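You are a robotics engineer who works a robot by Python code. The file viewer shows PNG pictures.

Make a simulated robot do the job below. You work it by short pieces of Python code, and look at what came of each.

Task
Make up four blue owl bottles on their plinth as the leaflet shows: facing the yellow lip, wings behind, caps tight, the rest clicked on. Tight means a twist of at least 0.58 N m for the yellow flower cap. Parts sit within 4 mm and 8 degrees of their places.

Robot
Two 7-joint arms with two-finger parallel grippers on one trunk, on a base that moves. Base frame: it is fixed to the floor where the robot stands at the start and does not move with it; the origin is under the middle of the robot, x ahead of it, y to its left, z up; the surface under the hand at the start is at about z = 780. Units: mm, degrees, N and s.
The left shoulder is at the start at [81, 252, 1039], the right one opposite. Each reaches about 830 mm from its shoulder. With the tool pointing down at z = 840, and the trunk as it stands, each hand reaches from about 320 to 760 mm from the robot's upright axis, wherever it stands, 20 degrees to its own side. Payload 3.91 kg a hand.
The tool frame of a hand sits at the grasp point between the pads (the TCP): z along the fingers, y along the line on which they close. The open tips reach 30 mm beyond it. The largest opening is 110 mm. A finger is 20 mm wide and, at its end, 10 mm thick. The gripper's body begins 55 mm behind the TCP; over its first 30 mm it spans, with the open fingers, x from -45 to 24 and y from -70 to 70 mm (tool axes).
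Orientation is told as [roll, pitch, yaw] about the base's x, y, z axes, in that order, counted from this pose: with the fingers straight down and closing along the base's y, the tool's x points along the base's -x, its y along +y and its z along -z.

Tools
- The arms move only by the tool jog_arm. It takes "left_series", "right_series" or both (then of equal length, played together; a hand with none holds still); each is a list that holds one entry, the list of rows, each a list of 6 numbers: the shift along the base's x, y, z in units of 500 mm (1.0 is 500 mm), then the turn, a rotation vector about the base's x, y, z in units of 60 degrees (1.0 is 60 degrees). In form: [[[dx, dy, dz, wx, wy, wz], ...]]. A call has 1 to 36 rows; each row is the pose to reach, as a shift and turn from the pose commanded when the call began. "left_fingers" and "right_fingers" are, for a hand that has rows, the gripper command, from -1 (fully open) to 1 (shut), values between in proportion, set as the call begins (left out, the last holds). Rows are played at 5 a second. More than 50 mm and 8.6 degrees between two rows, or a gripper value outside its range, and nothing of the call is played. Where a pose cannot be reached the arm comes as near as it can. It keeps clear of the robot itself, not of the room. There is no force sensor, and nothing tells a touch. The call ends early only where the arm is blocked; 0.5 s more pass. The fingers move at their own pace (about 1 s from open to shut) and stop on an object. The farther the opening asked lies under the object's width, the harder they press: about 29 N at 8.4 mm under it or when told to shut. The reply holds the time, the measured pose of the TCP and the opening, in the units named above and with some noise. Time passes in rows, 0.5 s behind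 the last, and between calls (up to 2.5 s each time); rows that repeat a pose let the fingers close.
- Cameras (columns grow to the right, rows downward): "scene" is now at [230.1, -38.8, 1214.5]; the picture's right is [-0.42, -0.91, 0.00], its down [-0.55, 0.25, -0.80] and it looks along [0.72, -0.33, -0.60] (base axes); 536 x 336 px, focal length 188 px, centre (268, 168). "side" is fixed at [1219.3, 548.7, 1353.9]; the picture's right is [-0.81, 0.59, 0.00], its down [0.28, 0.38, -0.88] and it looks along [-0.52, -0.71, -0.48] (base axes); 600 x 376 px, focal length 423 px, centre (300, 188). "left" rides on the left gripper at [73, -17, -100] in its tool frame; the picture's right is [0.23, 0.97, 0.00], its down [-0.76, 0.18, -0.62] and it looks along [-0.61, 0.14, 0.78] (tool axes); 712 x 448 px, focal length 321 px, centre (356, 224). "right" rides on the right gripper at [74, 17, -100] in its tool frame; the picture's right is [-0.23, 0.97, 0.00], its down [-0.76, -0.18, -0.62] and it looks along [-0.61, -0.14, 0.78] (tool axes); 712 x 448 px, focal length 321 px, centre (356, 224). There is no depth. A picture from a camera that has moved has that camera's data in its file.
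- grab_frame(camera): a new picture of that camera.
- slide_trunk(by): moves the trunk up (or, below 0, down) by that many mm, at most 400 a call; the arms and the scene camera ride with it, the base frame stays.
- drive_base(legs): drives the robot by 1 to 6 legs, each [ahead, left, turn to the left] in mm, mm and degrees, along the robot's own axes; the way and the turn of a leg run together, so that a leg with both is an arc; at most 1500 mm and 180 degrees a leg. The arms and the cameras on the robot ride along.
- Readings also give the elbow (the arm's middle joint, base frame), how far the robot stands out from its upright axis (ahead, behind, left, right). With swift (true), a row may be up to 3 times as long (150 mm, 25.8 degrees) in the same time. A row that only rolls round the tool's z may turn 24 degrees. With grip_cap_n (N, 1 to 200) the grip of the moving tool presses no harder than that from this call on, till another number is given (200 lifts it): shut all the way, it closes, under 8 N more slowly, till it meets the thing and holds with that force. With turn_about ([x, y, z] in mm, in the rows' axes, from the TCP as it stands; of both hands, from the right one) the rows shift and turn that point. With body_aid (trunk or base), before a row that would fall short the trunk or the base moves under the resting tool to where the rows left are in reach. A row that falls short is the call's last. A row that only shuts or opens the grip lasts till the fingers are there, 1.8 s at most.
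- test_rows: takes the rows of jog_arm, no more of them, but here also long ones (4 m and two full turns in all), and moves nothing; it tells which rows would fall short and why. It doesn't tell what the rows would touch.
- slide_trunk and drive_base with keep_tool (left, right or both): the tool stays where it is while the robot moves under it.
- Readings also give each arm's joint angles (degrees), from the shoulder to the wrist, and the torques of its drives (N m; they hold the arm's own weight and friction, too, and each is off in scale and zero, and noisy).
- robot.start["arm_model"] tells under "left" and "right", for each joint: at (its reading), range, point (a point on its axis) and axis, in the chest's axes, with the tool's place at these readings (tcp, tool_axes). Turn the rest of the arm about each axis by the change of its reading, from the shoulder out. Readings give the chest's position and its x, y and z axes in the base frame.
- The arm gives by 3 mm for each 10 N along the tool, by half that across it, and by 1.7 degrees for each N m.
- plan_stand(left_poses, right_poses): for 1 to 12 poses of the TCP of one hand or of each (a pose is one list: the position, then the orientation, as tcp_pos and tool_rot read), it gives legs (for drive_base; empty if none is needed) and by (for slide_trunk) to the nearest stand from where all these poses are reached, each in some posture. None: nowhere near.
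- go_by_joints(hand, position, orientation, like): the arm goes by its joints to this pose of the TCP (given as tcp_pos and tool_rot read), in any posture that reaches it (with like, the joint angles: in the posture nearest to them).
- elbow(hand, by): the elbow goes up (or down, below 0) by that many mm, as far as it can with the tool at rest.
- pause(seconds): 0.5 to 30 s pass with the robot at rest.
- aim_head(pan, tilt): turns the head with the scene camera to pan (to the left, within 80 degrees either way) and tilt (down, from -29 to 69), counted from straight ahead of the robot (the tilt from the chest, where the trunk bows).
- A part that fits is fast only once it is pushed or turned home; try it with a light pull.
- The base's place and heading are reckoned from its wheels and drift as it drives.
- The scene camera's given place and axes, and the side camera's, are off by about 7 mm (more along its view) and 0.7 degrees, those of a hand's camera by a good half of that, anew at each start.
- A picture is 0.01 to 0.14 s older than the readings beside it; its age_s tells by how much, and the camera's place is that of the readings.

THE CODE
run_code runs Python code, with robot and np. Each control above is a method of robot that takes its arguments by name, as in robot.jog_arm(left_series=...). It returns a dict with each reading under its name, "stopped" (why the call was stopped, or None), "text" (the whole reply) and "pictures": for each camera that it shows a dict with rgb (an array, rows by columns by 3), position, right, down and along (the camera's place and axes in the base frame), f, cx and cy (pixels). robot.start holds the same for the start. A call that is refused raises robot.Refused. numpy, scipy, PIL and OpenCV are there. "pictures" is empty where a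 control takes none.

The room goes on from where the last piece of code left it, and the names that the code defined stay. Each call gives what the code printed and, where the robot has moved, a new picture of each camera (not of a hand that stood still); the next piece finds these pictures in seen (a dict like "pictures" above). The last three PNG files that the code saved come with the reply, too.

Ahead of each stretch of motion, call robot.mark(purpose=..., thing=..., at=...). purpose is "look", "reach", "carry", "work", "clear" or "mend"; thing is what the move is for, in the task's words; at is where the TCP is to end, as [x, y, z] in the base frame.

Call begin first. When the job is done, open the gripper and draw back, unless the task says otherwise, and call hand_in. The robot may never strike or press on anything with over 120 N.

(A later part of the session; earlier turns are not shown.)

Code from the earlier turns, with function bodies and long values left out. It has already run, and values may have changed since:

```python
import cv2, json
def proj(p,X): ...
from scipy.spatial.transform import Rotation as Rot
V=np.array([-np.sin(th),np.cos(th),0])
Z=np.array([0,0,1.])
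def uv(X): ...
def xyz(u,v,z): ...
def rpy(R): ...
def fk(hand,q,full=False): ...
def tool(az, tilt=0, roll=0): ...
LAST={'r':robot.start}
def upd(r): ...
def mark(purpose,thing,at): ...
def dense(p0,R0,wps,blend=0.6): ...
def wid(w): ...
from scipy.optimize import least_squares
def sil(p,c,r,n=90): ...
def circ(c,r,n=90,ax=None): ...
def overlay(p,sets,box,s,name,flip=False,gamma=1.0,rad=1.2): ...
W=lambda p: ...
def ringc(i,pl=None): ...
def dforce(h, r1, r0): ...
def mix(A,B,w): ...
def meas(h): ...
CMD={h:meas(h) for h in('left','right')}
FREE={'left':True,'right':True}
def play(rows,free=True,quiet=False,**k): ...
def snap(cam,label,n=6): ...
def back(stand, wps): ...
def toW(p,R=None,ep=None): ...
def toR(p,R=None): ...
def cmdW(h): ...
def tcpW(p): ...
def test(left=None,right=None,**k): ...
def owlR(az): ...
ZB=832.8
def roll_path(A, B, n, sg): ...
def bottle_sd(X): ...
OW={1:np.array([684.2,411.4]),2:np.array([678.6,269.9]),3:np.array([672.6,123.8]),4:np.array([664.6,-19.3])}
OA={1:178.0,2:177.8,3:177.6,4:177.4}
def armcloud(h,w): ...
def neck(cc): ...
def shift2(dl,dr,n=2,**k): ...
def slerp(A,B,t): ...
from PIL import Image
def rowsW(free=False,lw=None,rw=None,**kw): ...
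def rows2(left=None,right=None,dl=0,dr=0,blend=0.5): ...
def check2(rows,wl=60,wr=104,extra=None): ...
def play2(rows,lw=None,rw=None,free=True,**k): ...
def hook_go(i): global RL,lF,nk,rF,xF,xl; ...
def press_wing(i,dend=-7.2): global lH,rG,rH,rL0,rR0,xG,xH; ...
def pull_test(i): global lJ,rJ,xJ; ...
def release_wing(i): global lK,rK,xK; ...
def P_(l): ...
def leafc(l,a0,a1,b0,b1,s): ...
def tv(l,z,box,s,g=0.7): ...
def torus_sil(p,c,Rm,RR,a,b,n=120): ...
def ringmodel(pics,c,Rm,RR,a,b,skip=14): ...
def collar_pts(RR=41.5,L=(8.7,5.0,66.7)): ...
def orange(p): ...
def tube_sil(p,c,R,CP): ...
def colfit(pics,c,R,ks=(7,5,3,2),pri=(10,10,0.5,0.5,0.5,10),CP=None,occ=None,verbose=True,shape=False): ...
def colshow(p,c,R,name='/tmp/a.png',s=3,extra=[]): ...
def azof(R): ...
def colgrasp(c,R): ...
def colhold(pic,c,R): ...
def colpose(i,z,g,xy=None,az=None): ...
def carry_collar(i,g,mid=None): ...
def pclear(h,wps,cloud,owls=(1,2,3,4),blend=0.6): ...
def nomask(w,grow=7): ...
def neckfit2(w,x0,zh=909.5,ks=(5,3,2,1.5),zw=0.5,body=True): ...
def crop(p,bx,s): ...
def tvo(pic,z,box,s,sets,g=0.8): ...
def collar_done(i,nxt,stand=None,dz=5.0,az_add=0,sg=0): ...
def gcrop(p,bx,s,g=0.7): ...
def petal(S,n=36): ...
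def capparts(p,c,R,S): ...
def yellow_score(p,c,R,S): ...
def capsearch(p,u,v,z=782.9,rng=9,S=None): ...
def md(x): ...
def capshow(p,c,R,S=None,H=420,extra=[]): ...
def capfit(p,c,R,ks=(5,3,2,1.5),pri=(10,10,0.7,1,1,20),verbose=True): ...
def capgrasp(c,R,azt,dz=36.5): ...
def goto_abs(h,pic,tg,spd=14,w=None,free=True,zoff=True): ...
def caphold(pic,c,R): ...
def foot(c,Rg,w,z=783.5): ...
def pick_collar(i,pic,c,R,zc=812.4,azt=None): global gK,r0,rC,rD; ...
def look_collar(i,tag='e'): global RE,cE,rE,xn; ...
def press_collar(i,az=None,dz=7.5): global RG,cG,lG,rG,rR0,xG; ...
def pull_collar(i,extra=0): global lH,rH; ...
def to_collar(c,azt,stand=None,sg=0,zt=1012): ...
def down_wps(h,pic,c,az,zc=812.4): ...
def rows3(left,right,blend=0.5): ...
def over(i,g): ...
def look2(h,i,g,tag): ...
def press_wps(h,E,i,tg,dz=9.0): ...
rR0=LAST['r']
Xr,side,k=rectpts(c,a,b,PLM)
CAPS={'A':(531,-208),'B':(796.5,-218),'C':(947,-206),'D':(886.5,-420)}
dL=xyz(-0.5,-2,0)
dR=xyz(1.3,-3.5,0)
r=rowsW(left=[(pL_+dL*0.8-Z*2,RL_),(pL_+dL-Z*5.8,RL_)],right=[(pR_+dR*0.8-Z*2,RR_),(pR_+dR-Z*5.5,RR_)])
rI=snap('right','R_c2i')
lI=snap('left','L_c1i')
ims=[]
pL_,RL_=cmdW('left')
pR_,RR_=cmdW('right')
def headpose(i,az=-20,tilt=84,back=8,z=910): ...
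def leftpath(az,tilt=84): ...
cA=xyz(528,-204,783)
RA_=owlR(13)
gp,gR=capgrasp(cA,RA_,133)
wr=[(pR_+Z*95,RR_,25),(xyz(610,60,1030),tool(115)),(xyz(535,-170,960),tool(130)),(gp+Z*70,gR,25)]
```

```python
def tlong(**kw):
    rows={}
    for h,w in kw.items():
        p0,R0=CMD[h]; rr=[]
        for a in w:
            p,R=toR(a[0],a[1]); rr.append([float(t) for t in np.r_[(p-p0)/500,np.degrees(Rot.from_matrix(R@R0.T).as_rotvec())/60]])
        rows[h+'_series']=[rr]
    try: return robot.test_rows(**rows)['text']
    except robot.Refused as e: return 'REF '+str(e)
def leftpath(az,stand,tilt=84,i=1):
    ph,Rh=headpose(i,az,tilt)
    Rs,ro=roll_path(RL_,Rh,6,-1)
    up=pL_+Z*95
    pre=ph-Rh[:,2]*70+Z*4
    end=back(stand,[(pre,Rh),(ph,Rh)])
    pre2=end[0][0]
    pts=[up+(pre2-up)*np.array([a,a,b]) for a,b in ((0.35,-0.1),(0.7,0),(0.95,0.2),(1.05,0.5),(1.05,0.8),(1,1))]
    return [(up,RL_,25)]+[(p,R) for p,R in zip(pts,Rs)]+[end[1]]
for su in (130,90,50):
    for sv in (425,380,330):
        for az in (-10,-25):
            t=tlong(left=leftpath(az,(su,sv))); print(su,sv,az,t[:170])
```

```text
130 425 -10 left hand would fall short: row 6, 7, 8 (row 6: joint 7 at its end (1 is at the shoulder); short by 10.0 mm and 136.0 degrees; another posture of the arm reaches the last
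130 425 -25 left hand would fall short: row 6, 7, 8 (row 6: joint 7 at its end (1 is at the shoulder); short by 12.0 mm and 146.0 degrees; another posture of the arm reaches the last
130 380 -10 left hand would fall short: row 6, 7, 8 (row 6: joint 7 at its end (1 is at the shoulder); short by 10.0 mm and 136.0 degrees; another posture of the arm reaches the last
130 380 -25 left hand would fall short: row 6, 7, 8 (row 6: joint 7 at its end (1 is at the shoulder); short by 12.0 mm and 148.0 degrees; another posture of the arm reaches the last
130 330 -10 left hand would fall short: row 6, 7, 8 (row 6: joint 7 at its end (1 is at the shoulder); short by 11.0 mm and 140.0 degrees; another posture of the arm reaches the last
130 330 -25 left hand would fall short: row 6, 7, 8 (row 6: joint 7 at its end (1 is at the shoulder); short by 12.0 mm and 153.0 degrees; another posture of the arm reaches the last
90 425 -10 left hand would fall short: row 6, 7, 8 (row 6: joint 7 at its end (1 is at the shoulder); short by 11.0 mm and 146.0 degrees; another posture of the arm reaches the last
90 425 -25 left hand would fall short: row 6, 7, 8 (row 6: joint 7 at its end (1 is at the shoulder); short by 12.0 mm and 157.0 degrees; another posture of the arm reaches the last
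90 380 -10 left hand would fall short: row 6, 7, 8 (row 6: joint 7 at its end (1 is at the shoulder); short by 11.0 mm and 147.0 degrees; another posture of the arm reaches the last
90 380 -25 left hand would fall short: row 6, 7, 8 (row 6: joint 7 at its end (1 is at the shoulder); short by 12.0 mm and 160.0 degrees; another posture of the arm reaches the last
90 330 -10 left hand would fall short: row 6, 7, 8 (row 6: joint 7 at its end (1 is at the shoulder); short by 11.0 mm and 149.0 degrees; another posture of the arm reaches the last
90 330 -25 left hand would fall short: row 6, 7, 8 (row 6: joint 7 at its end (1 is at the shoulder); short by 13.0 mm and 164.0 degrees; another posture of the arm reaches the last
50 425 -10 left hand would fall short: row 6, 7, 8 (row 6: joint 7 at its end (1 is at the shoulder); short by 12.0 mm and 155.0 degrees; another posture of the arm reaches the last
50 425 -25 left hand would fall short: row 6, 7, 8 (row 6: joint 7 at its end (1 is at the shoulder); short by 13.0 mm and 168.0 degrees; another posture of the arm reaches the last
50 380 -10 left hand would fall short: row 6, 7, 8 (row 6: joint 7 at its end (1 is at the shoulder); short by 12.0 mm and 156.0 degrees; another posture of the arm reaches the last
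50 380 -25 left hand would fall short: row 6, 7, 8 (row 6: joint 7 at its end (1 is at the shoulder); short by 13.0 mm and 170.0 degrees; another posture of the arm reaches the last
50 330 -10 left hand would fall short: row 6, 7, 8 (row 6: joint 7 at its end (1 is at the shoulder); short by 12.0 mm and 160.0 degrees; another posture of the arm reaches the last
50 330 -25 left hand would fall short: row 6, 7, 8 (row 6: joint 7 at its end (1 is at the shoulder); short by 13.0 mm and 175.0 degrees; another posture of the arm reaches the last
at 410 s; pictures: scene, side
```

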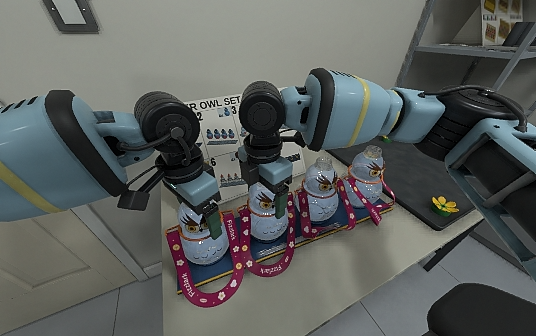

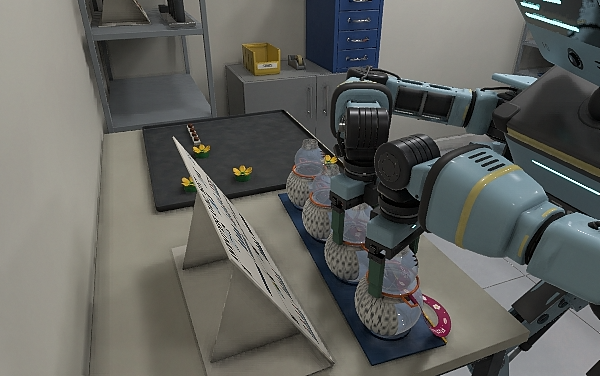

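```python
def tlong(**kw):
    rows={}
    for h,w in kw.items():
        p0,R0=CMD[h]; rr=[]; prev=np.zeros(3)
        for a in w:
            p,R=toR(a[0],a[1]); rv=np.degrees(Rot.from_matrix(R@R0.T).as_rotvec()); n=np.linalg.norm(rv)
            if n>1e-6: rv=min((rv*(n+360*k)/n for k in(-1,0,1)),key=lambda x:np.linalg.norm(x-prev))
            prev=rv; rr.append([float(t) for t in np.r_[(p-p0)/500,rv/60]])
        rows[h+'_series']=[rr]
    try: return robot.test_rows(**rows)['text']
    except robot.Refused as e: return 'REF '+str(e)
for su in (130,90,50):
    for sv in (425,380,330):
        for az in (-10,-25):
            t=tlong(left=leftpath(az,(su,sv))); print(su,sv,az,t[:170])
```

```text
130 425 -10 every row is in reach
130 425 -25 left hand would fall short: row 7, 8 (row 7: joint 5 at its end (1 is at the shoulder); short by 17.0 mm and 53.0 degrees; another posture of the arm reaches the last pos
130 380 -10 every row is in reach
130 380 -25 left hand would fall short: row 6, 7, 8 (row 6: joint 4, 5 at its end (1 is at the shoulder); short by 3.0 mm and 3.0 degrees; another posture of the arm reaches the last
130 330 -10 left hand would fall short: row 6, 7, 8 (row 6: joint 4 at its end (1 is at the shoulder); short by 17.0 mm and 32.0 degrees; another posture of the arm reaches the last 
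130 330 -25 left hand would fall short: row 6, 7, 8 (row 6: joint 4 at its end (1 is at the shoulder); short by 16.0 mm and 30.0 degrees; another posture of the arm reaches the last 
90 425 -10 every row is in reach
90 425 -25 left hand would fall short: row 7, 8 (row 7: joint 5 at its end (1 is at the shoulder); short by 18.0 mm and 54.0 degrees; another posture of the arm reaches the last pos
90 380 -10 every row is in reach
90 380 -25 left hand would fall short: row 7, 8 (row 7: joint 5 at its end (1 is at the shoulder); short by 19.0 mm and 54.0 degrees; another posture of the arm reaches the last pos
90 330 -10 left hand would fall short: row 7, 8 (row 7: joint 5 at its end (1 is at the shoulder); short by 16.0 mm and 52.0 degrees; another posture of the arm reaches the last pos
90 330 -25 left hand would fall short: row 8 (row 8: the arm would meet the robot's body; short by 50.0 mm and 0.0 degrees; another posture of the arm reaches the last pose; with bo
50 425 -10 every row is in reach
50 425 -25 left hand would fall short: row 7, 8 (row 7: joint 5 at its end (1 is at the shoulder); short by 17.0 mm and 53.0 degrees; another posture of the arm reaches the last pos
50 380 -10 left hand would fall short: row 7, 8 (row 7: joint 3, 5 at its end (1 is at the shoulder); short by 9.0 mm and 28.0 degrees; another posture of the arm reaches the last p
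50 380 -25 left hand would fall short: row 7, 8 (row 7: joint 5 at its end (1 is at the shoulder); short by 16.0 mm and 47.0 degrees; another posture of the arm reaches the last pos
50 330 -10 left hand would fall short: row 7, 8 (row 7: joint 5 at its end (1 is at the shoulder); short by 17.0 mm and 53.0 degrees; another posture of the arm reaches the last pos
50 330 -25 left hand would fall short: row 8 (row 8: the arm would meet the robot's body; short by 12.0 mm and 0.0 degrees; another posture of the arm reaches the last pose; with bo
at 410 s; pictures: scene, side
```

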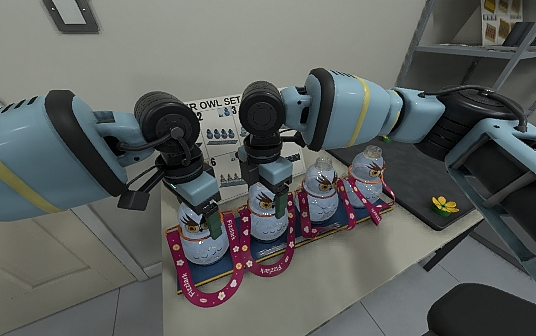

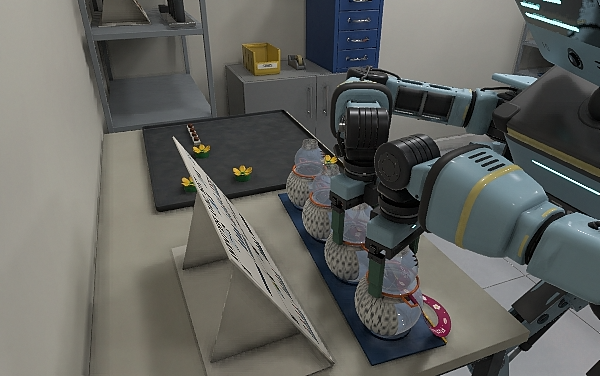

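```python
def chest():
    r=LAST['r']; return np.array(r['chest position']),np.array(r['chest axes']).T
def armpose(h,q):
    c,C=chest(); p,R,pts,axs=fk(h,q,True); return c+C@p,C@R,c+pts@C.T
def ikq(h,pose,q0,fix=None,wq=0.02):
    p,R=toR(pose[0],pose[1]); rng=np.array(robot.start['arm_model'][h]['range']); q0=np.array(q0,float)
    def f(q):
        a,B,_=armpose(h,q); e=np.r_[(a-p),np.degrees(Rot.from_matrix(B@R.T).as_rotvec())*3,(q-q0)*wq]
        return e if fix is None else np.r_[e,(q[fix[0]]-fix[1])*3]
    s=least_squares(f,q0); return s.x,np.linalg.norm(s.fun[:6])
print(robot.start['arm_model']['left']['range'])
qL=LAST['r']['left_joint angles']
for stand in ((130,425),(130,390)):
  for az in (0,-10,-20):
    ph,Rh=headpose(1,az,84); tgp=back(stand,[(ph,Rh)])[0]
    print(stand,az)
    for q3 in (-110,-90,-70,-50,-30,-10):
        q,e=ikq('left',tgp,[80,40,q3,120,-90,30,30],fix=(2,q3)); el=uv(toW(armpose('left',q)[2][3]))
        print('   ',np.round(q).astype(int).tolist(),round(e,1),el)
```

```text
[[-66.0, 170.0], [-23.0, 147.0], [-147.0, 147.0], [2.0, 144.0], [-164.0, 164.0], [-115.0, 115.0], [-172.0, 172.0]]
(130, 425) 0
    [125, 8, -110, 115, -176, 105, 111] 0.0 [ 580.1  701.  1031.4]
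    [103, 12, -90, 115, -196, 103, 86] 0.0 [555.6 721.7 915.8]
    [80, 8, -70, 115, -212, 93, 64] 0.0 [495.8 700.1 814.2]
    [57, -6, -50, 115, -226, 75, 42] 0.0 [396.5 625.8 742.1]
    [30, -37, -30, 115, -233, 40, 9] 0.1 [256.4 465.6 779.5]
    [11, -71, -14, 113, -167, 20, -84] 24.0 [238.5 362.1 932.2]
(130, 425) -10
    [124, 14, -110, 119, -182, 94, 108] 0.0 [ 575.6  737.9 1027.6]
    [103, 18, -90, 119, -195, 91, 86] 0.0 [550.1 756.8 919.1]
    [81, 14, -70, 119, -205, 83, 65] 0.0 [496.5 737.1 821.6]
    [60, 2, -50, 119, -213, 70, 41] 0.0 [409.7 667.9 744.4]
    [36, -27, -30, 119, -214, 47, 3] 0.0 [284.5 516.1 747. ]
    [12, -72, -12, 119, -168, 37, -85] 13.9 [243.1 360.4 937.5]
(130, 425) -20
    [124, 21, -110, 122, -187, 82, 106] 0.0 [ 566.8  774.6 1025. ]
    [103, 24, -90, 122, -193, 78, 86] 0.0 [541.7 791.3 925.8]
    [83, 21, -70, 122, -198, 72, 65] 0.0 [496.  773.8 834.4]
    [63, 9, -50, 122, -200, 64, 41] 0.0 [424.2 712.3 754.7]
    [42, -16, -30, 122, -196, 53, 2] 0.0 [319.4 575.3 726.9]
    [18, -67, -10, 122, -172, 48, -76] 0.3 [245.6 370.6 908.9]
(130, 390) 0
    [124, 14, -110, 120, -179, 104, 110] 0.0 [ 575.5  738.3 1027.1]
    [103, 18, -90, 120, -196, 102, 87] 0.0 [549.5 757.4 918.1]
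    [81, 14, -70, 120, -210, 93, 66] 0.0 [495.2 737.5 820.2]
    [59, 2, -50, 120, -221, 77, 44] 0.0 [407.1 667.7 743. ]
    [35, -27, -30, 120, -227, 48, 12] 0.1 [279.7 513.3 748. ]
    [12, -72, -13, 119, -170, 26, -81] 15.8 [240.5 361.7 933.4]
(130, 390) -10
    [123, 21, -110, 124, -185, 93, 107] 0.0 [ 566.4  775.8 1023.3]
    [103, 24, -90, 124, -195, 89, 86] 0.0 [540.1 792.6 922.8]
    [82, 21, -70, 124, -203, 83, 67] 0.0 [492.5 775.  830.7]
    [61, 9, -50, 124, -209, 72, 44] 0.0 [417.8 712.2 750.7]
    [40, -17, -30, 124, -209, 54, 8] 0.0 [307.9 569.5 726.4]
    [13, -73, -11, 124, -170, 40, -83] 3.6 [245.2 359.9 938.9]
(130, 390) -20
    [123, 28, -110, 126, -190, 79, 105] 0.0 [ 553.1  812.  1021.3]
    [103, 31, -90, 126, -194, 75, 86] 0.0 [527.9 826.4 930.8]
    [84, 28, -70, 126, -196, 71, 68] 0.0 [487.9 811.3 845.9]
    [64, 17, -50, 126, -197, 64, 44] 0.0 [427.7 757.3 766. ]
    [45, -6, -30, 126, -192, 56, 9] 0.0 [338.9 631.8 718.3]
    [29, -48, -10, 126, -177, 52, -51] 0.1 [259.6 429.4 814.8]
at 410 s; pictures: none, as the robot has not moved
```

```python
for stand in ((168,425),(130,425),(130,390)):
  for az,tl_ in ((0,80),(-10,80),(-20,80)):
    for bk in (8,78):
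        ph,Rh=headpose(1,az,tl_,bk); tgp=back(stand,[(ph,Rh)])[0]; s=''
        for q3 in (-140,-125):
            q,e=ikq('left',tgp,[140,10,q3,120,-160,90,130],fix=(2,q3)); s+='  %s %.1f'%(np.round(q).astype(int).tolist(),e)
        q,e=ikq('left',tgp,[90,10,-80,120,-20,-80,-100],fix=(2,-80)); s+='  | %s %.1f %s'%(np.round(q).astype(int).tolist(),e,np.round(uv(toW(armpose('left',q)[2][3]))))
        print(stand,az,bk,s)
```

```text
(168, 425) 0 8   [172, -27, -140, 121, -132, 79, 165] 0.0  [147, -4, -125, 121, -150, 102, 138] 0.0  | [90, 9, -80, 121, -23, -106, -107] 0.0 [527. 708. 856.]
(168, 425) 0 78   [187, -37, -134, 131, -125, 76, 178] 14.2  [160, -16, -125, 130, -134, 103, 154] 0.0  | [83, 4, -80, 130, -34, -116, -118] 0.0 [502. 678. 820.]
(168, 425) -10 8   [166, -17, -140, 126, -149, 84, 160] 0.0  [145, 3, -125, 126, -163, 96, 132] 0.0  | [91, 16, -80, 126, -18, -96, -107] 0.0 [525. 744. 863.]
(168, 425) -10 78   [188, -36, -138, 137, -139, 77, 185] 6.0  [152, -4, -125, 137, -154, 106, 142] 0.0  | [85, 13, -80, 137, -25, -107, -115] 0.0 [507. 729. 832.]
(168, 425) -20 8   [160, -6, -140, 129, -166, 83, 152] 0.0  [142, 11, -125, 129, -174, 87, 126] 0.0  | [92, 22, -80, 129, -12, -84, -107] 0.0 [521. 781. 875.]
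(168, 425) -20 78   [170, -13, -140, 142, -160, 90, 164] 0.0  [145, 10, -125, 142, -172, 99, 129] 0.0  | [88, 23, -80, 142, -16, -95, -111] 0.0 [506. 786. 854.]
(130, 425) 0 8   [164, -19, -140, 115, -139, 81, 155] 0.0  [145, -1, -125, 115, -154, 97, 133] 0.0  | [94, 11, -80, 115, -18, -101, -104] 0.0 [538. 716. 876.]
(130, 425) 0 78   [192, -42, -138, 126, -124, 65, 180] 3.6  [153, -9, -125, 126, -143, 103, 144] 0.0  | [89, 7, -80, 126, -25, -112, -111] 0.0 [523. 696. 849.]
(130, 425) -10 8   [160, -10, -140, 120, -155, 81, 152] 0.0  [143, 6, -125, 120, -165, 90, 128] 0.0  | [95, 17, -80, 120, -14, -90, -104] 0.0 [534. 751. 882.]
(130, 425) -10 78   [175, -23, -140, 132, -145, 82, 169] 0.0  [148, 2, -125, 132, -159, 100, 135] 0.0  | [90, 16, -80, 132, -18, -102, -109] 0.0 [523. 746. 860.]
(130, 425) -20 8   [157, -2, -140, 123, -170, 77, 147] 0.0  [142, 13, -125, 123, -176, 80, 124] 0.0  | [96, 23, -80, 123, -10, -77, -105] 0.0 [528. 786. 891.]
(130, 425) -20 78   [163, -4, -140, 137, -166, 87, 153] 0.0  [144, 14, -125, 137, -175, 91, 125] 0.0  | [93, 26, -80, 137, -12, -88, -107] 0.0 [516. 800. 879.]
(130, 390) 0 8   [161, -10, -140, 121, -146, 86, 153] 0.0  [143, 6, -125, 121, -159, 98, 131] 0.0  | [94, 17, -80, 121, -16, -100, -103] 0.0 [533. 752. 880.]
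(130, 390) 0 78   [181, -30, -140, 131, -131, 77, 175] 0.1  [150, -1, -125, 131, -149, 107, 141] 0.0  | [90, 14, -80, 131, -23, -112, -110] 0.0 [523. 733. 855.]
(130, 390) -10 8   [158, -2, -140, 124, -161, 84, 148] 0.0  [142, 13, -125, 124, -170, 90, 126] 0.0  | [95, 23, -80, 124, -12, -88, -103] 0.0 [526. 788. 888.]
(130, 390) -10 78   [167, -10, -140, 137, -153, 90, 160] 0.0  [145, 11, -125, 137, -166, 102, 130] 0.0  | [91, 23, -80, 137, -17, -100, -108] 0.0 [516. 786. 869.]
(130, 390) -20 8   [155, 7, -140, 127, -175, 78, 142] 0.0  [140, 20, -125, 127, -180, 78, 121] 0.0  | [96, 30, -80, 127, -8, -75, -104] 0.0 [516. 822. 900.]
(130, 390) -20 78   [158, 8, -140, 140, -174, 88, 144] 0.0  [141, 23, -125, 140, -180, 89, 120] 0.0  | [93, 33, -80, 140, -10, -85, -106] 0.0 [502. 840. 891.]
at 410 s; pictures: none, as the robot has not moved
```

```python
qR=np.array(LAST['r']['right_joint angles']); qL=np.array(LAST['r']['left_joint angles'])
for az in (13,133,193):
    gp,gR=capgrasp(cA,RA_,az)
    for q3 in (-90,-60):
        q,e=ikq('right',(gp,gR),[110,90,q3,80,95,-95,-az],fix=(2,q3)); print(az,np.round(q).astype(int).tolist(),round(e,1))
for az in (240,90,-80):
    q,e=ikq('right',(xyz(*OW[1],985),tool(az)),np.r_[qR[:6],84-az]); print(az,np.round(q).astype(int).tolist(),round(e,1))
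# left swing
for start in (xyz(680,412,1012),xyz(620,430,1015),xyz(560,450,1015)):
  q0,e=ikq('left',(start,RL_),qL)
  ph,Rh=headpose(1,-15,82,8); pre=ph-Rh[:,2]*50+Z*85
  q1,e1=ikq('left',(pre,Rh),[100,15,-90,130,-10,-95,-100],fix=(2,-90)); print(np.round(q0),round(e,1),np.round(q1),round(e1,1),uv(pre))
  cl=armcloud('left',100)
  for t in np.linspace(0,1,9):
    p,R,_=armpose('left',q0+(q1-q0)*t); p,R=toW(p,R); X=p+cl@R.T
    print('  ',np.round(uv(p)),np.round(uv(R[:,2]*100)),'low',round(X[:,2].min()),'owls',round(min(bottle_sd(X-xyz(*OW[i],ZB)).min() for i in OW)))
```

```text
13 [118, 101, -90, 97, 90, -84, -16] 0.0
13 [80, 103, -60, 97, 98, -76, -17] 0.0
133 [118, 101, -90, 97, 90, -84, -136] 0.0
133 [80, 103, -60, 97, 98, -76, -137] 0.0
193 [118, 101, -90, 97, 90, -84, -196] 0.0
193 [80, 103, -60, 97, 98, -76, -197] 0.0
240 [138, 14, -85, 87, 104, -99, -165] 0.0
90 [138, 14, -85, 87, 104, -99, -15] 0.0
-80 [138, 14, -85, 87, 104, -99, 155] 0.0
[ 139.    6.  -82.   78.  -76.  102. -170.] 0.0 [ 122.   18.  -90.  139.    6. -105.  -89.] 0.0 [ 624.   426.9 1003.1]
   [ 680.  412. 1012.] [  -0.   -0. -100.] low 982 owls 39
   [ 636.  328. 1003.] [-11. -42. -90.] low 954 owls 33
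   [ 588.  265. 1027.] [-23. -74. -63.] low 964 owls 31
   [ 558.  231. 1071.] [-24. -93. -26.] low 1004 owls 81
   [ 557.  226. 1110.] [ -8. -99.   7.] low 1030 owls 86
   [ 580.  245. 1125.] [ 21. -94.  26.] low 988 owls 109
   [ 612.  286. 1105.] [ 54. -80.  25.] low 971 owls 113
   [ 631.  347. 1058.] [ 82. -57.   8.] low 974 owls 78
   [ 624.  427. 1003.] [ 96. -26. -14.] low 966 owls 50
[ 140.   12.  -81.   94.  -72.  101. -159.] 0.0 [ 122.   18.  -90.  139.    6. -105.  -89.] 0.0 [ 624.   426.9 1003.1]
   [ 620.  430. 1015.] [  -0.   -0. -100.] low 985 owls 30
   [ 569.  352. 1006.] [-18. -40. -90.] low 954 owls 50
   [ 521.  293. 1031.] [-33. -71. -62.] low 966 owls 98
   [ 499.  258. 1074.] [-34. -90. -26.] low 1007 owls 121
   [ 509.  247. 1113.] [-17. -98.   7.] low 1030 owls 110
   [ 546.  259. 1127.] [ 15. -96.  26.] low 990 owls 133
   [ 590.  294. 1107.] [ 51. -82.  25.] low 975 owls 124
   [ 621.  351. 1059.] [ 81. -59.   8.] low 977 owls 85
   [ 624.  427. 1003.] [ 96. -26. -14.] low 966 owls 50
[ 142.   17.  -79.  108.  -68.   99. -149.] 0.0 [ 122.   18.  -90.  139.    6. -105.  -89.] 0.0 [ 624.   426.9 1003.1]
   [ 560.  450. 1015.] [  -0.   -0. -100.] low 985 owls 70
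   [ 505.  378. 1007.] [-25. -37. -90.] low 954 owls 98
   [ 460.  321. 1034.] [-42. -66. -62.] low 967 owls 137
   [ 445.  284. 1078.] [-43. -87. -25.] low 1011 owls 140
   [ 467.  267. 1117.] [-24. -97.   7.] low 1029 owls 141
   [ 516.  272. 1130.] [ 10. -96.  25.] low 992 owls 153
   [ 571.  301. 1108.] [ 49. -84.  24.] low 978 owls 135
   [ 612.  354. 1059.] [ 80. -60.   8.] low 980 owls 92
   [ 624.  427. 1003.] [ 96. -26. -14.] low 966 owls 50
at 410 s; pictures: none, as the robot has not moved
```

```python
pL_,RL_=cmdW('left'); pR_,RR_=cmdW('right')
gp,gR=capgrasp(cA,RA_,13)
wl=[(pL_+Z*90,RL_,22),(xyz(630,432,1028),RL_,22)]
wr=[(pR_+Z*90,RR_,22),(xyz(640,200,1030),tool(95),40),(xyz(570,-60,1020),tool(50)),(gp+Z*130+V*15,tool(20)),(gp+Z*60,gR,30)]
rows=rows2(wl,wr,blend=0.5); check2(rows,100,100); pclear('right',wr[1:],armcloud('right',100)) if False else None
A=dense(*cmdW('right'),wr,0.5)[::10]; cl=armcloud('right',100)
print([round(min(bottle_sd(a[:3]+cl@Rot.from_quat(a[3:]).as_matrix().T-xyz(*OW[i],ZB)).min() for i in OW)) for a in A])
```

```text
21 rows; hand-hand [15, 15, 15, 15, 19, 47, 88, 131, 170, 207, 244, 282, 321, 357, 390, 424, 458, 481, 491, 499, 501]
every row is in reach
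[8, 8, 12, 12, 12, 12, 15, 19, 25, 31, 30, 28, 29, 37, 50, 56, 43, 39, 38, 38, 46, 49, 37, 34, 33, 39, 55, 72, 89, 102, 112, 117, 124, 131, 138, 131, 117, 103, 89, 77, 70, 68]
at 410 s; pictures: scene, side
```

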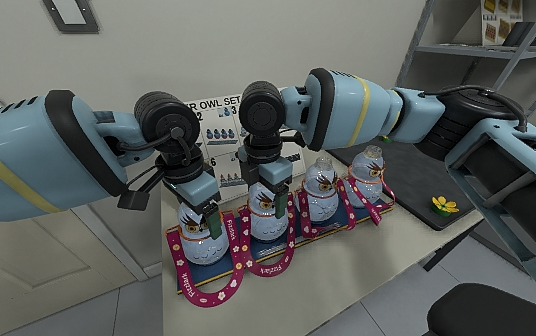

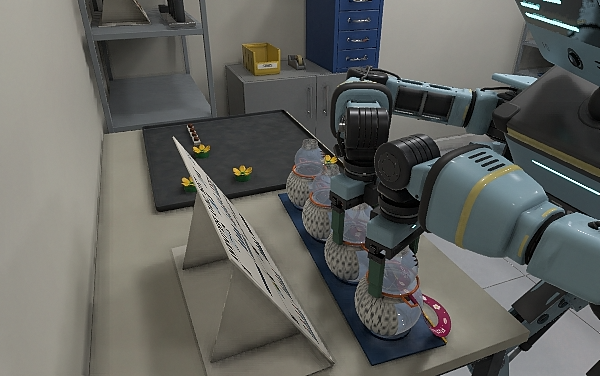

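```python
mark('clear','collars: let go',toR(pR_))
r=shift2([0,0,-0.6],[0,0,-0.6],n=1,left_fingers=wid(101),right_fingers=wid(101))
print(r['left_gripper_width'],r['right_gripper_width'])
if min(r['left_gripper_width'],r['right_gripper_width'])>96:
    mark('reach','yellow flower cap',toR(gp+Z*60))
    rows=rows2(wl,wr,blend=0.5); r=play2(rows)
    rA=snap('right','R_kA1'); lA=snap('left','L_kA1'); sA=snap('scene','S_kA1')
    w=W(rA); b=capsearch(w,528,-204); cA,RA_=capfit(w,xyz(b[1],b[2],782.9),owlR(b[3]))
    Image.fromarray(capshow(w,cA,RA_)).save('/tmp/a.png')
```

```text
left at [678.9 404.2 910.9] lag [-1.8 -0.3  0.8] [0.1 0.1 0.1] w 101.2 q [131, 8, -88, 85, -83, 94, -167] tq [17.39, 0.29, 7.9, -0.74, 0.07, -0.03, 0.02]
  right at [675.3 263.7 910.7] lag [ 0.5  1.  -0.4] [-0.2  0.  -0.1] w 101.4 q [132, 38, -90, 105, 98, -94, -38] tq [16.31, -1.8, 7.15, -0.31, 0.12, -0.4, 0.05]
101.2 101.4
  left at [ 627.5  425.4 1027.5] lag [-2.9  0.8 -0.5] [0.  0.  0.1] w 101.2 q [141, 12, -80, 92, -72, 103, -161] tq [15.98, -0.04, 7.31, -0.9, 0.07, -0.1, 0.07]
  right at [ 526.1 -209.8  880.3] lag [0.6 1.1 0.8] [ 0.1 -0.1 -0.3] w 101.4 q [140, 101, -98, 97, 88, -99, -16] tq [3.73, -5.89, 6.69, 1.76, 0.06, -0.37, 0.03]
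fit n 249 med 0.24 inl 0.95
cap [ 530.3 -204.3  782.7] az 13.5 up [-0.1 -0.1]
at 415 s; pictures: scene, right, left, side, a.png
```

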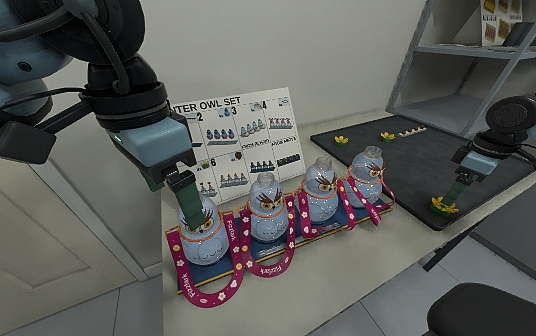

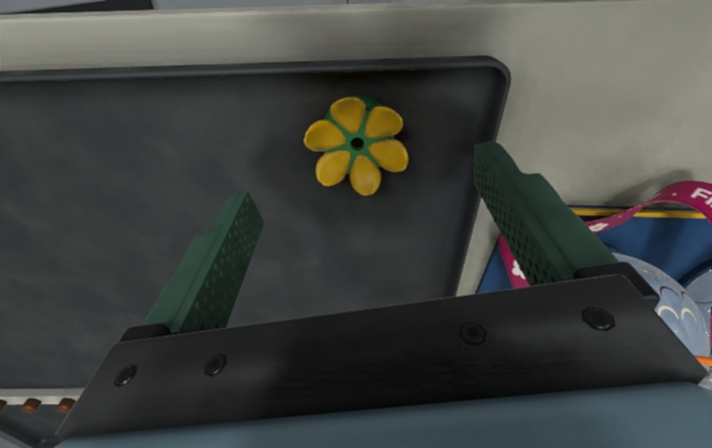

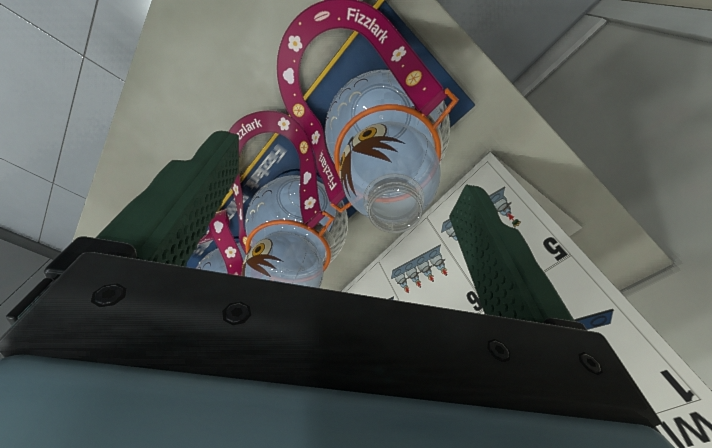

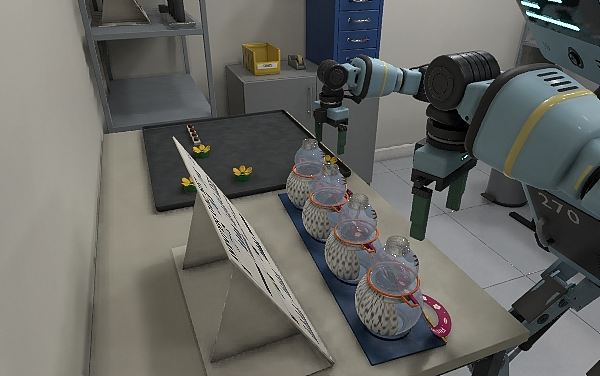

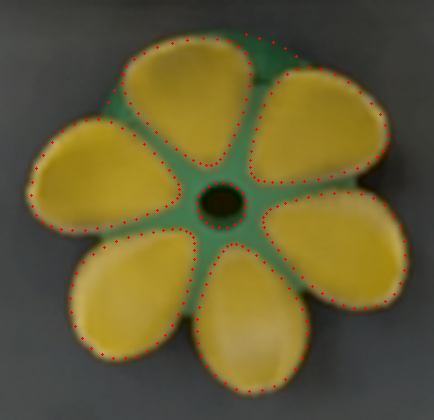

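```python
print(rpy(meas('left')[1]),LAST['r']['left_tool_rot'])
HA,HT=-15,82
ph,Rh=headpose(1,HA,HT,8); pre=ph-Rh[:,2]*38+Z*85
q1,e1=ikq('left',(pre,Rh),[105,15,-88,130,-10,-95,-100],fix=(2,-88)); print(np.round(q1),e1,uv(pre))
p_,R_=toR(pre,Rh)
mark('reach','owl bottle 1: steady it by the head',p_)
r=upd(robot.go_by_joints(hand='left',position=[float(a) for a in p_],orientation=[float(a) for a in rpy(R_)],like=[float(a) for a in q1]))
print(r['stopped'],r['left_joint angles'],uv(toW(*meas('left'))[0]),r['left_elbow'],r['time'])
CMD['left']=mix((p_,R_),meas('left'),0.35); FREE['left']=True
lA=snap('left','L_k1a')
```

```text
[ -0.3   0.2 -79.7] [-0.4, 0.2, -79.7]
[ 119.   18.  -88.  137.    4. -103.  -92.] 0.007152015254695741 [ 635.5  423.8 1001.4]
None [116.8, 17.8, -87.1, 136.6, 3.2, -103.4, -93.3] [ 635.6  424.  1001.2] [755.1, 564.5, 1000.1] 420.5
at 420 s; pictures: scene, left, side
```

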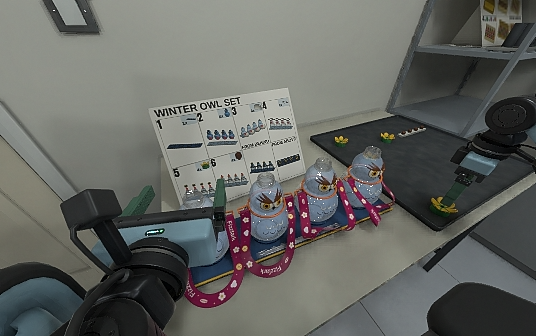

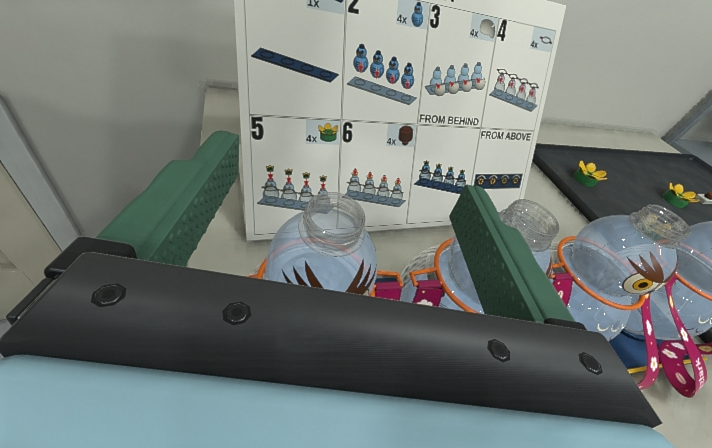

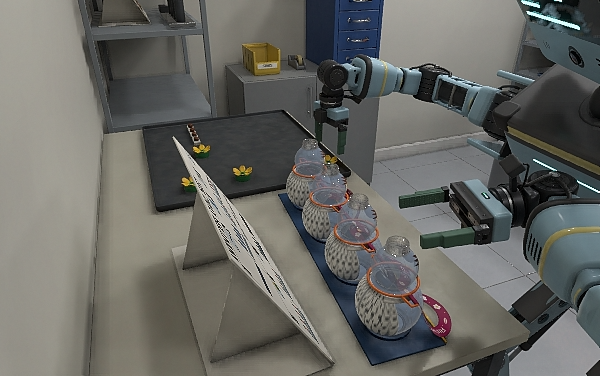

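```python
w=W(lA); print(neckfit2(w,OW[1],909))
w0=W(P_('L_kA1')); print(neckfit2(w0,OW[1],909))
```

```text
fit n 152 med 0.55 inl 0.57
[683.9 412.4 905.4]
fit n 152 med 0.57 inl 0.57
[684.  409.4 899.9]
at 420 s; pictures: none, as the robot has not moved
```

```python
ims=[]
for ww in (w,w0):
    x=neckfit2(ww,OW[1],909,zw=20); print(x)
    h=xyz(*x); q=proj(ww,(h+Z*30)[None])[0]; bx=(int(max(q[0]-70,0)),int(max(q[1]-70,0)),int(q[0]+70),int(q[1]+70))
    ims.append(np.array(overlay(ww,neck(h)+[sil(ww,h,37.6)],bx,5,None,False,gamma=0.9,rad=1)))
Image.fromarray(np.hstack(ims)).save('/tmp/a.png')
```

```text
fit n 160 med 0.4 inl 0.71
[679.4 413.9 909. ]
fit n 147 med 0.85 inl 0.43
[679.4 412.1 909. ]
at 420 s; pictures: a.png
```

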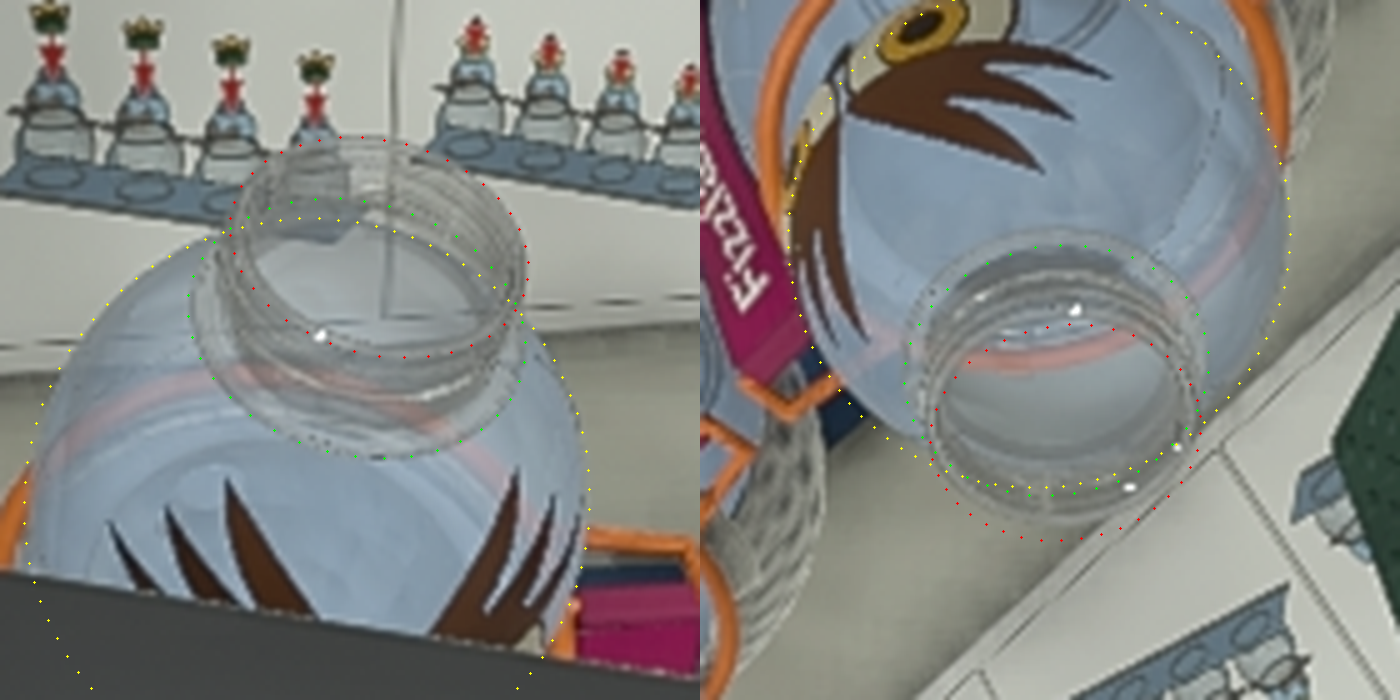

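```python
OW[1]=np.array([679.5,413.8])
def off_to(h,pic,tg):
    # command that brings the measured hand of that picture to the pose tg
    p,Rt=tcpW(pic); pc,Rc=cmdW(h); return tg[0]+(pc-p),tg[1]@Rt.T@Rc
ph,Rh=off_to('left',lA,headpose(1,HA,HT,8,909.5))
gp,gR=off_to('right',rA,capgrasp(cA,RA_,13))
wl=[(ph-Rh[:,2]*8+Z*35,Rh,20),(ph,Rh,12)]
wr=[(gp+Z*30,gR,14),(gp,gR,10)]
rows=rows3(wl,wr); check2(rows,92,70)
mark('reach','owl bottle 1 (head) and yellow flower cap',toR(gp))
r=play2(rows,lw=92,rw=70)
rB=snap('right','R_kA2'); lB=snap('left','L_k1b')
w=W(rB); c2,R2=capfit(w,cA,RA_); caphold(rB,c2,R2)
wl_=W(lB); x=neckfit2(wl_,OW[1],909,zw=1); print(x); p,Rt=tcpW(lB); print('head in left tool',np.round(Rt.T@(xyz(*x)-p),1))
h=xyz(*x); overlay(wl_,neck(h)+[sil(wl_,h,37.6)],(200,0,520,300),3,'/tmp/a.png')
```

```text
9 rows; hand-hand [500, 499, 500, 499, 498, 498, 497, 497, 497]
every row is in reach
  left at [671.5 406.  913.1] lag [-0.6 -2.2  2.4] [ 0.1 -0.   0.1] w 92.1 q [110, 19, -98, 127, -10, -94, -88] tq [13.35, -1.72, 7.76, 2.47, -1.07, -0.27, 0.0]
  right at [ 526.5 -211.4  818.6] lag [-1.1  0.3 -0.2] [-0.1  0.2  0. ] w 70.4 q [135, 101, -104, 97, 87, -87, -17] tq [3.49, -3.68, 7.1, 0.91, 0.14, -0.36, 0.02]
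fit n 184 med 0.27 inl 0.82
cap [ 530.  -205.1  781.6] az 13.3 up [-0.1  0.2]
cap in tool [-0.8 -0.6 37. ] axis [0.2 0.2] yaw 0.3
fit n 152 med 0.54 inl 0.61
[679.5 412.7 908.8]
head in left tool [-2.5 -0.8  8.6]
at 423 s; pictures: scene, right, left, side, a.png
```

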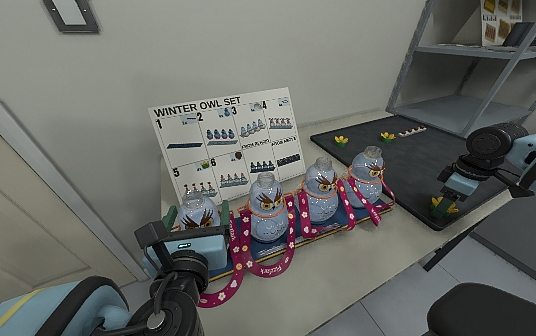

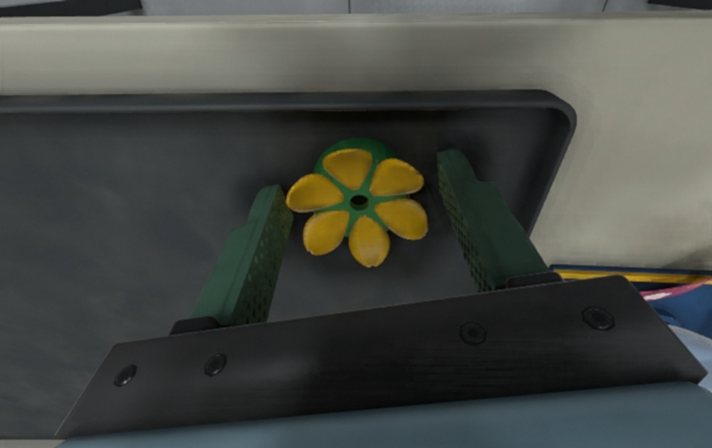

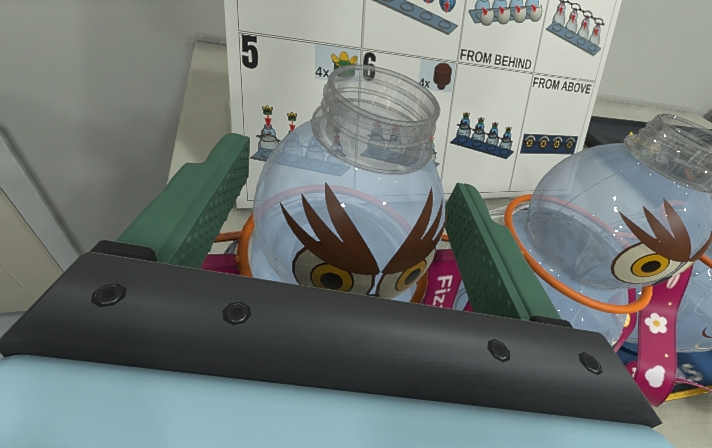

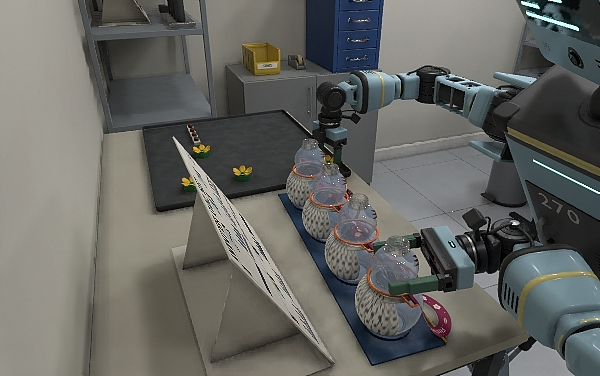

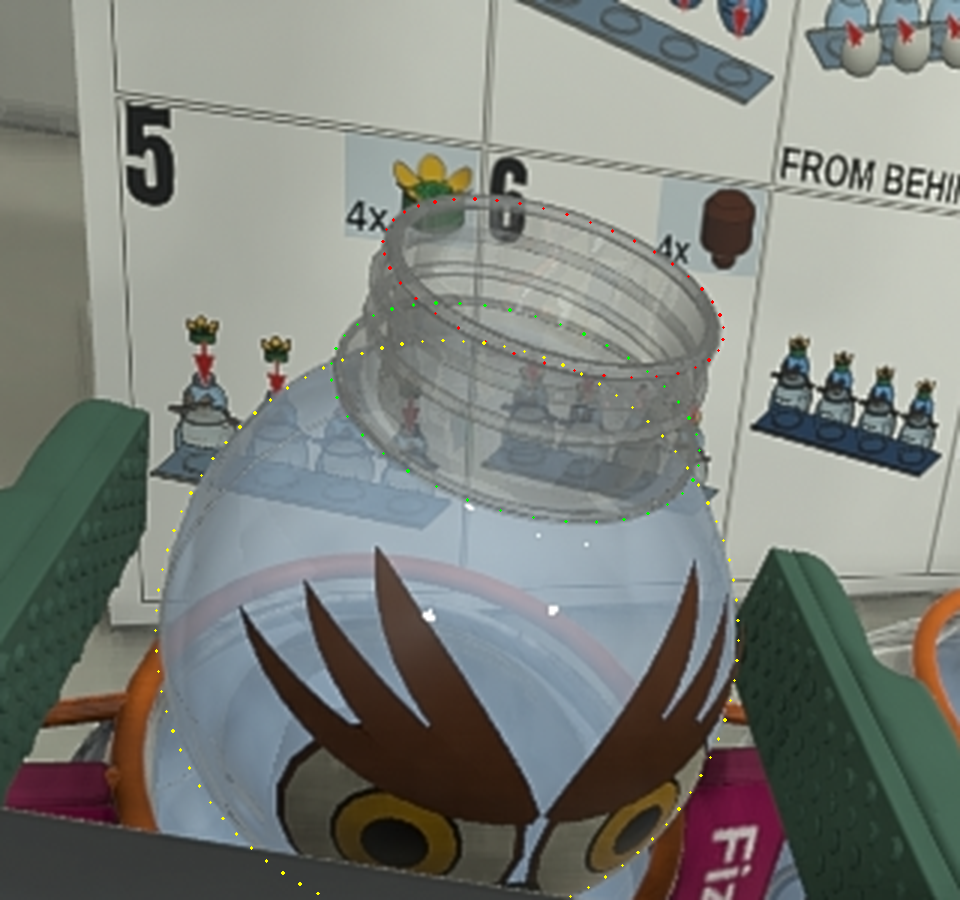

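```python
_,RtL=tcpW(lB); _,RtR=tcpW(rB)
dl=toR(RtL@np.array([-1.8,-0.8,0]))-toR(np.zeros(3)); dr=toR(RtR@np.array([-0.8,-0.6,0]))-toR(np.zeros(3))
mark('reach','owl bottle 1 (head) and yellow flower cap: grip',CMD['right'][0])
rows={'left_series':[[list(map(float,dl/500))+[0,0,0]]*4],'right_series':[[list(map(float,dr/500))+[0,0,0]]*4]}
r=play(rows,free=False,left_fingers=1,right_fingers=1)
rC_=snap('right','R_kA3'); lC=snap('left','L_k1c'); r0L=LAST['r']
w=W(rC_); c3,R3=capfit(w,c2,R2,pri=(10,10,2,3,3,20)); HC=caphold(rC_,c3,R3)
wl_=W(lC); x=neckfit2(wl_,OW[1],909,zw=1); print(x); p,Rt=tcpW(lC); print('head in left tool',np.round(Rt.T@(xyz(*x)-p),1))
Image.fromarray(capshow(w,c3,R3)).save('/tmp/a.png')
```

```text
left at [672.  408.3 910.7] lag [0.2 0.1 1. ] [ 0.1 -0.   0.1] w 66.5 q [110, 19, -98, 127, -10, -93, -88] tq [13.59, -2.19, 7.62, 2.07, -0.94, -0.24, 0.02]
  right at [ 527.8 -211.9  818.5] lag [-0.3  0.1 -0.2] [0.  0.1 0. ] w 48.0 q [135, 101, -104, 96, 88, -87, -17] tq [3.84, -4.23, 7.26, 1.19, 0.06, -0.46, 0.04]
fit n 152 med 0.22 inl 0.86
cap [ 530.6 -205.3  782.2] az 12.4 up [-0.2  0.8]
cap in tool [-0.4 -0.3 36.4] axis [0.2 0.8] yaw 1.3
fit n 116 med 0.63 inl 0.53
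[680.3 414.  909.1]
head in left tool [-0.4 -0.4  8.9]
at 424 s; pictures: scene, right, left, side, a.png
```

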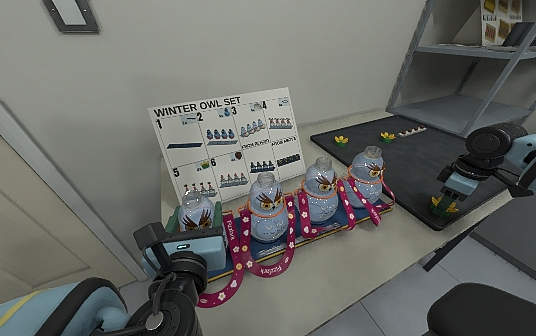

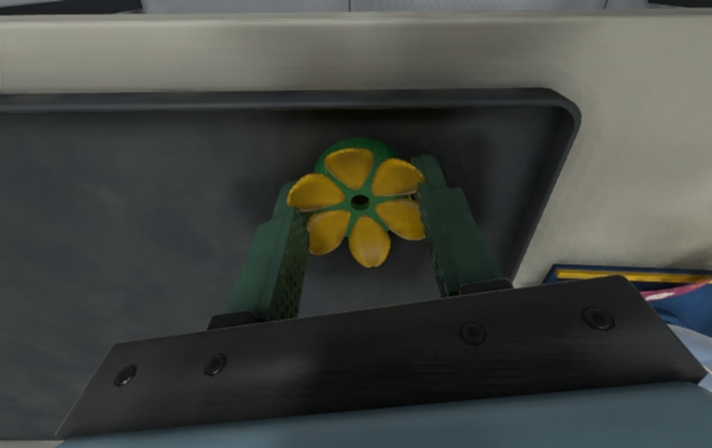

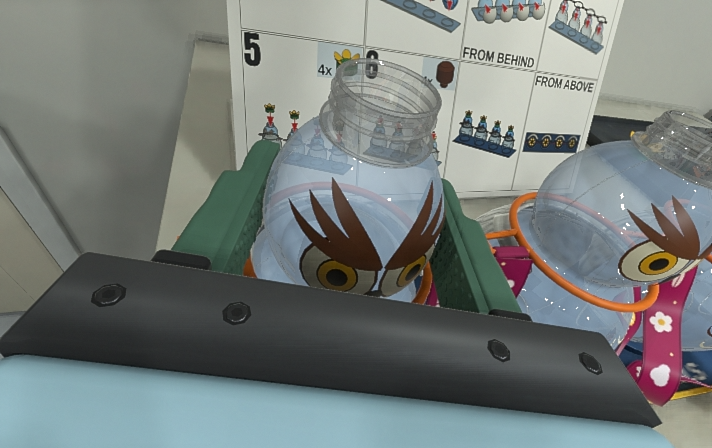

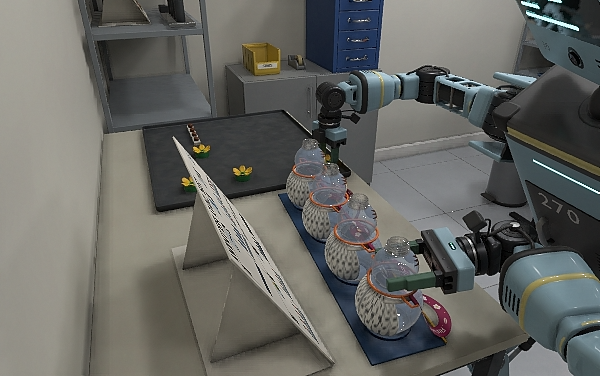

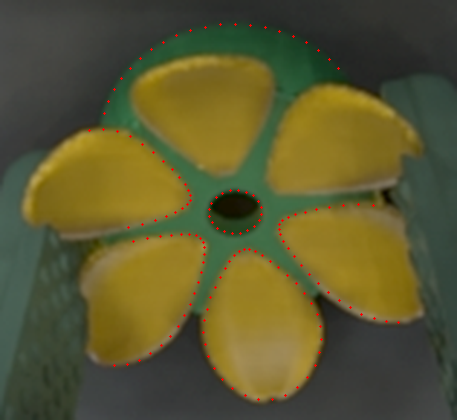

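```python
def cap_tool(c,az,HC):
    # tool pose that puts the held cap upright with its base centre at c and the tool heading about az
    Rt0=tool(az); Rc=Rt0@HC[1].T; a=azof(Rc); Rc=owlR(a); return c+Rc@HC[0],Rc@HC[1]
pR_,RR_=cmdW('right')
HCn=(HC[0],slerp(HC[1],owlR(azof(R3)).T@tool(azof(R3)+0),0.5)) if False else HC
tp,tR=cap_tool(xyz(*OW[1],959.2+14),238,HC)
wr=[(pR_+Z*45,RR_,20),(xyz(545,-190,940),tool(40)),(xyz(600,-90,1035),tool(85)),(xyz(660,120,1055),tool(150)),(xyz(678,330,1050),tool(210)),(tp+Z*28,tool(233)),(tp,tR,14)]
rows=rows2(None,wr,blend=0.5); check2(rows,66,48)
A=dense(*cmdW('right'),wr,0.5)[::15]; cl=np.vstack([armcloud('right',48),circ([0,0,36.5],22,20)])
print([round(min(bottle_sd(a[:3]+cl@Rot.from_quat(a[3:]).as_matrix().T-xyz(*OW[i],ZB)).min() for i in OW)) for a in A])
```

```text
36 rows; hand-hand [497, 497, 497, 494, 492, 491, 490, 482, 473, 463, 451, 440, 429, 410, 387, 365, 343, 318, 294, 271, 248, 226, 202, 179, 158, 138, 121, 107, 97, 88, 68, 52, 43, 40, 40, 40]
every row is in reach
[1, 2, 11, 26, 41, 57, 73, 89, 106, 121, 133, 120, 108, 97, 88, 82, 73, 64, 55, 48, 46, 47, 49, 51, 57, 62, 57, 57, 59, 59, 59, 59, 65, 61, 57, 57, 56, 56, 55, 58, 56, 48, 45, 40, 32, 22, 15, 14]
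at 424 s; pictures: scene, side
```

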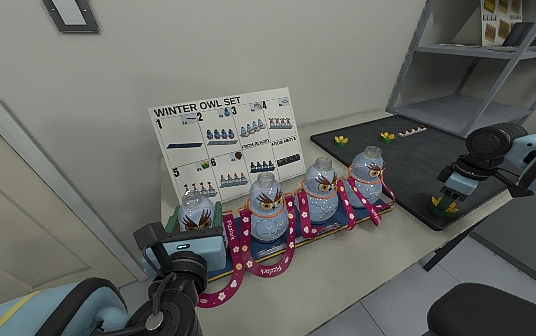

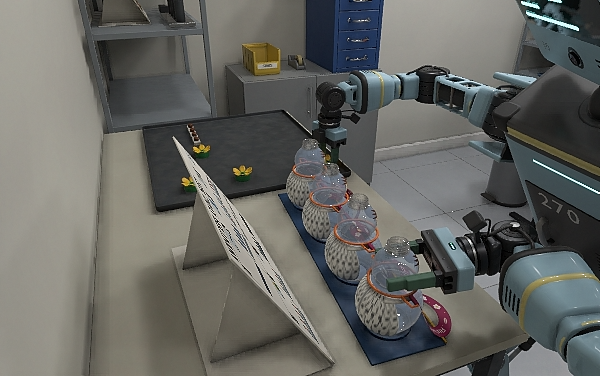

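```python
mark('carry','yellow flower cap to owl bottle 1',toR(tp))
r=play2(rows)
rD=snap('right','R_k1d'); lD=snap('left','L_k1d')
def capnow(pic,HC):
    p,Rt=tcpW(pic); Rc=Rt@HC[1].T; return p-Rc@HC[0],Rc
w=W(rD); c4,R4=capfit(w,*capnow(rD,HC),pri=(3,3,2,3,3,10)); HC=caphold(rD,c4,R4)
wl_=W(lD); x=neckfit2(wl_,OW[1],909,zw=1); print(x)
a=overlay(wl_,neck(xyz(*x))+[circ(c4,21.5,60)],(230,0,500,200),3.5,None,False,gamma=0.9,rad=1)
b=overlay(w,neck(xyz(*x))+[sil(w,xyz(*x),37.6)],(220,70,490,270),3.5,None,False,gamma=0.9,rad=1)
Image.fromarray(np.hstack([a,b])).save('/tmp/a.png')
```

```text
right at [ 680.3  408.1 1009.3] lag [ 0.5  1.6 -0.2] [ 0.3 -0.1  0. ] w 47.9 q [142, 13, -87, 85, 106, -99, -164] tq [17.42, 0.09, 6.73, -1.8, -0.01, -0.51, 0.1]
fit n 148 med 0.3 inl 0.75
cap [679.6 414.8 972.4] az 236.7 up [-0.6 -0.4]
cap in tool [-0.8 -0.3 37. ] axis [-0.3  0.4] yaw 1.4
fit n 113 med 0.63 inl 0.53
[678.6 414.4 910.1]
at 431 s; pictures: scene, right, side, a.png
```

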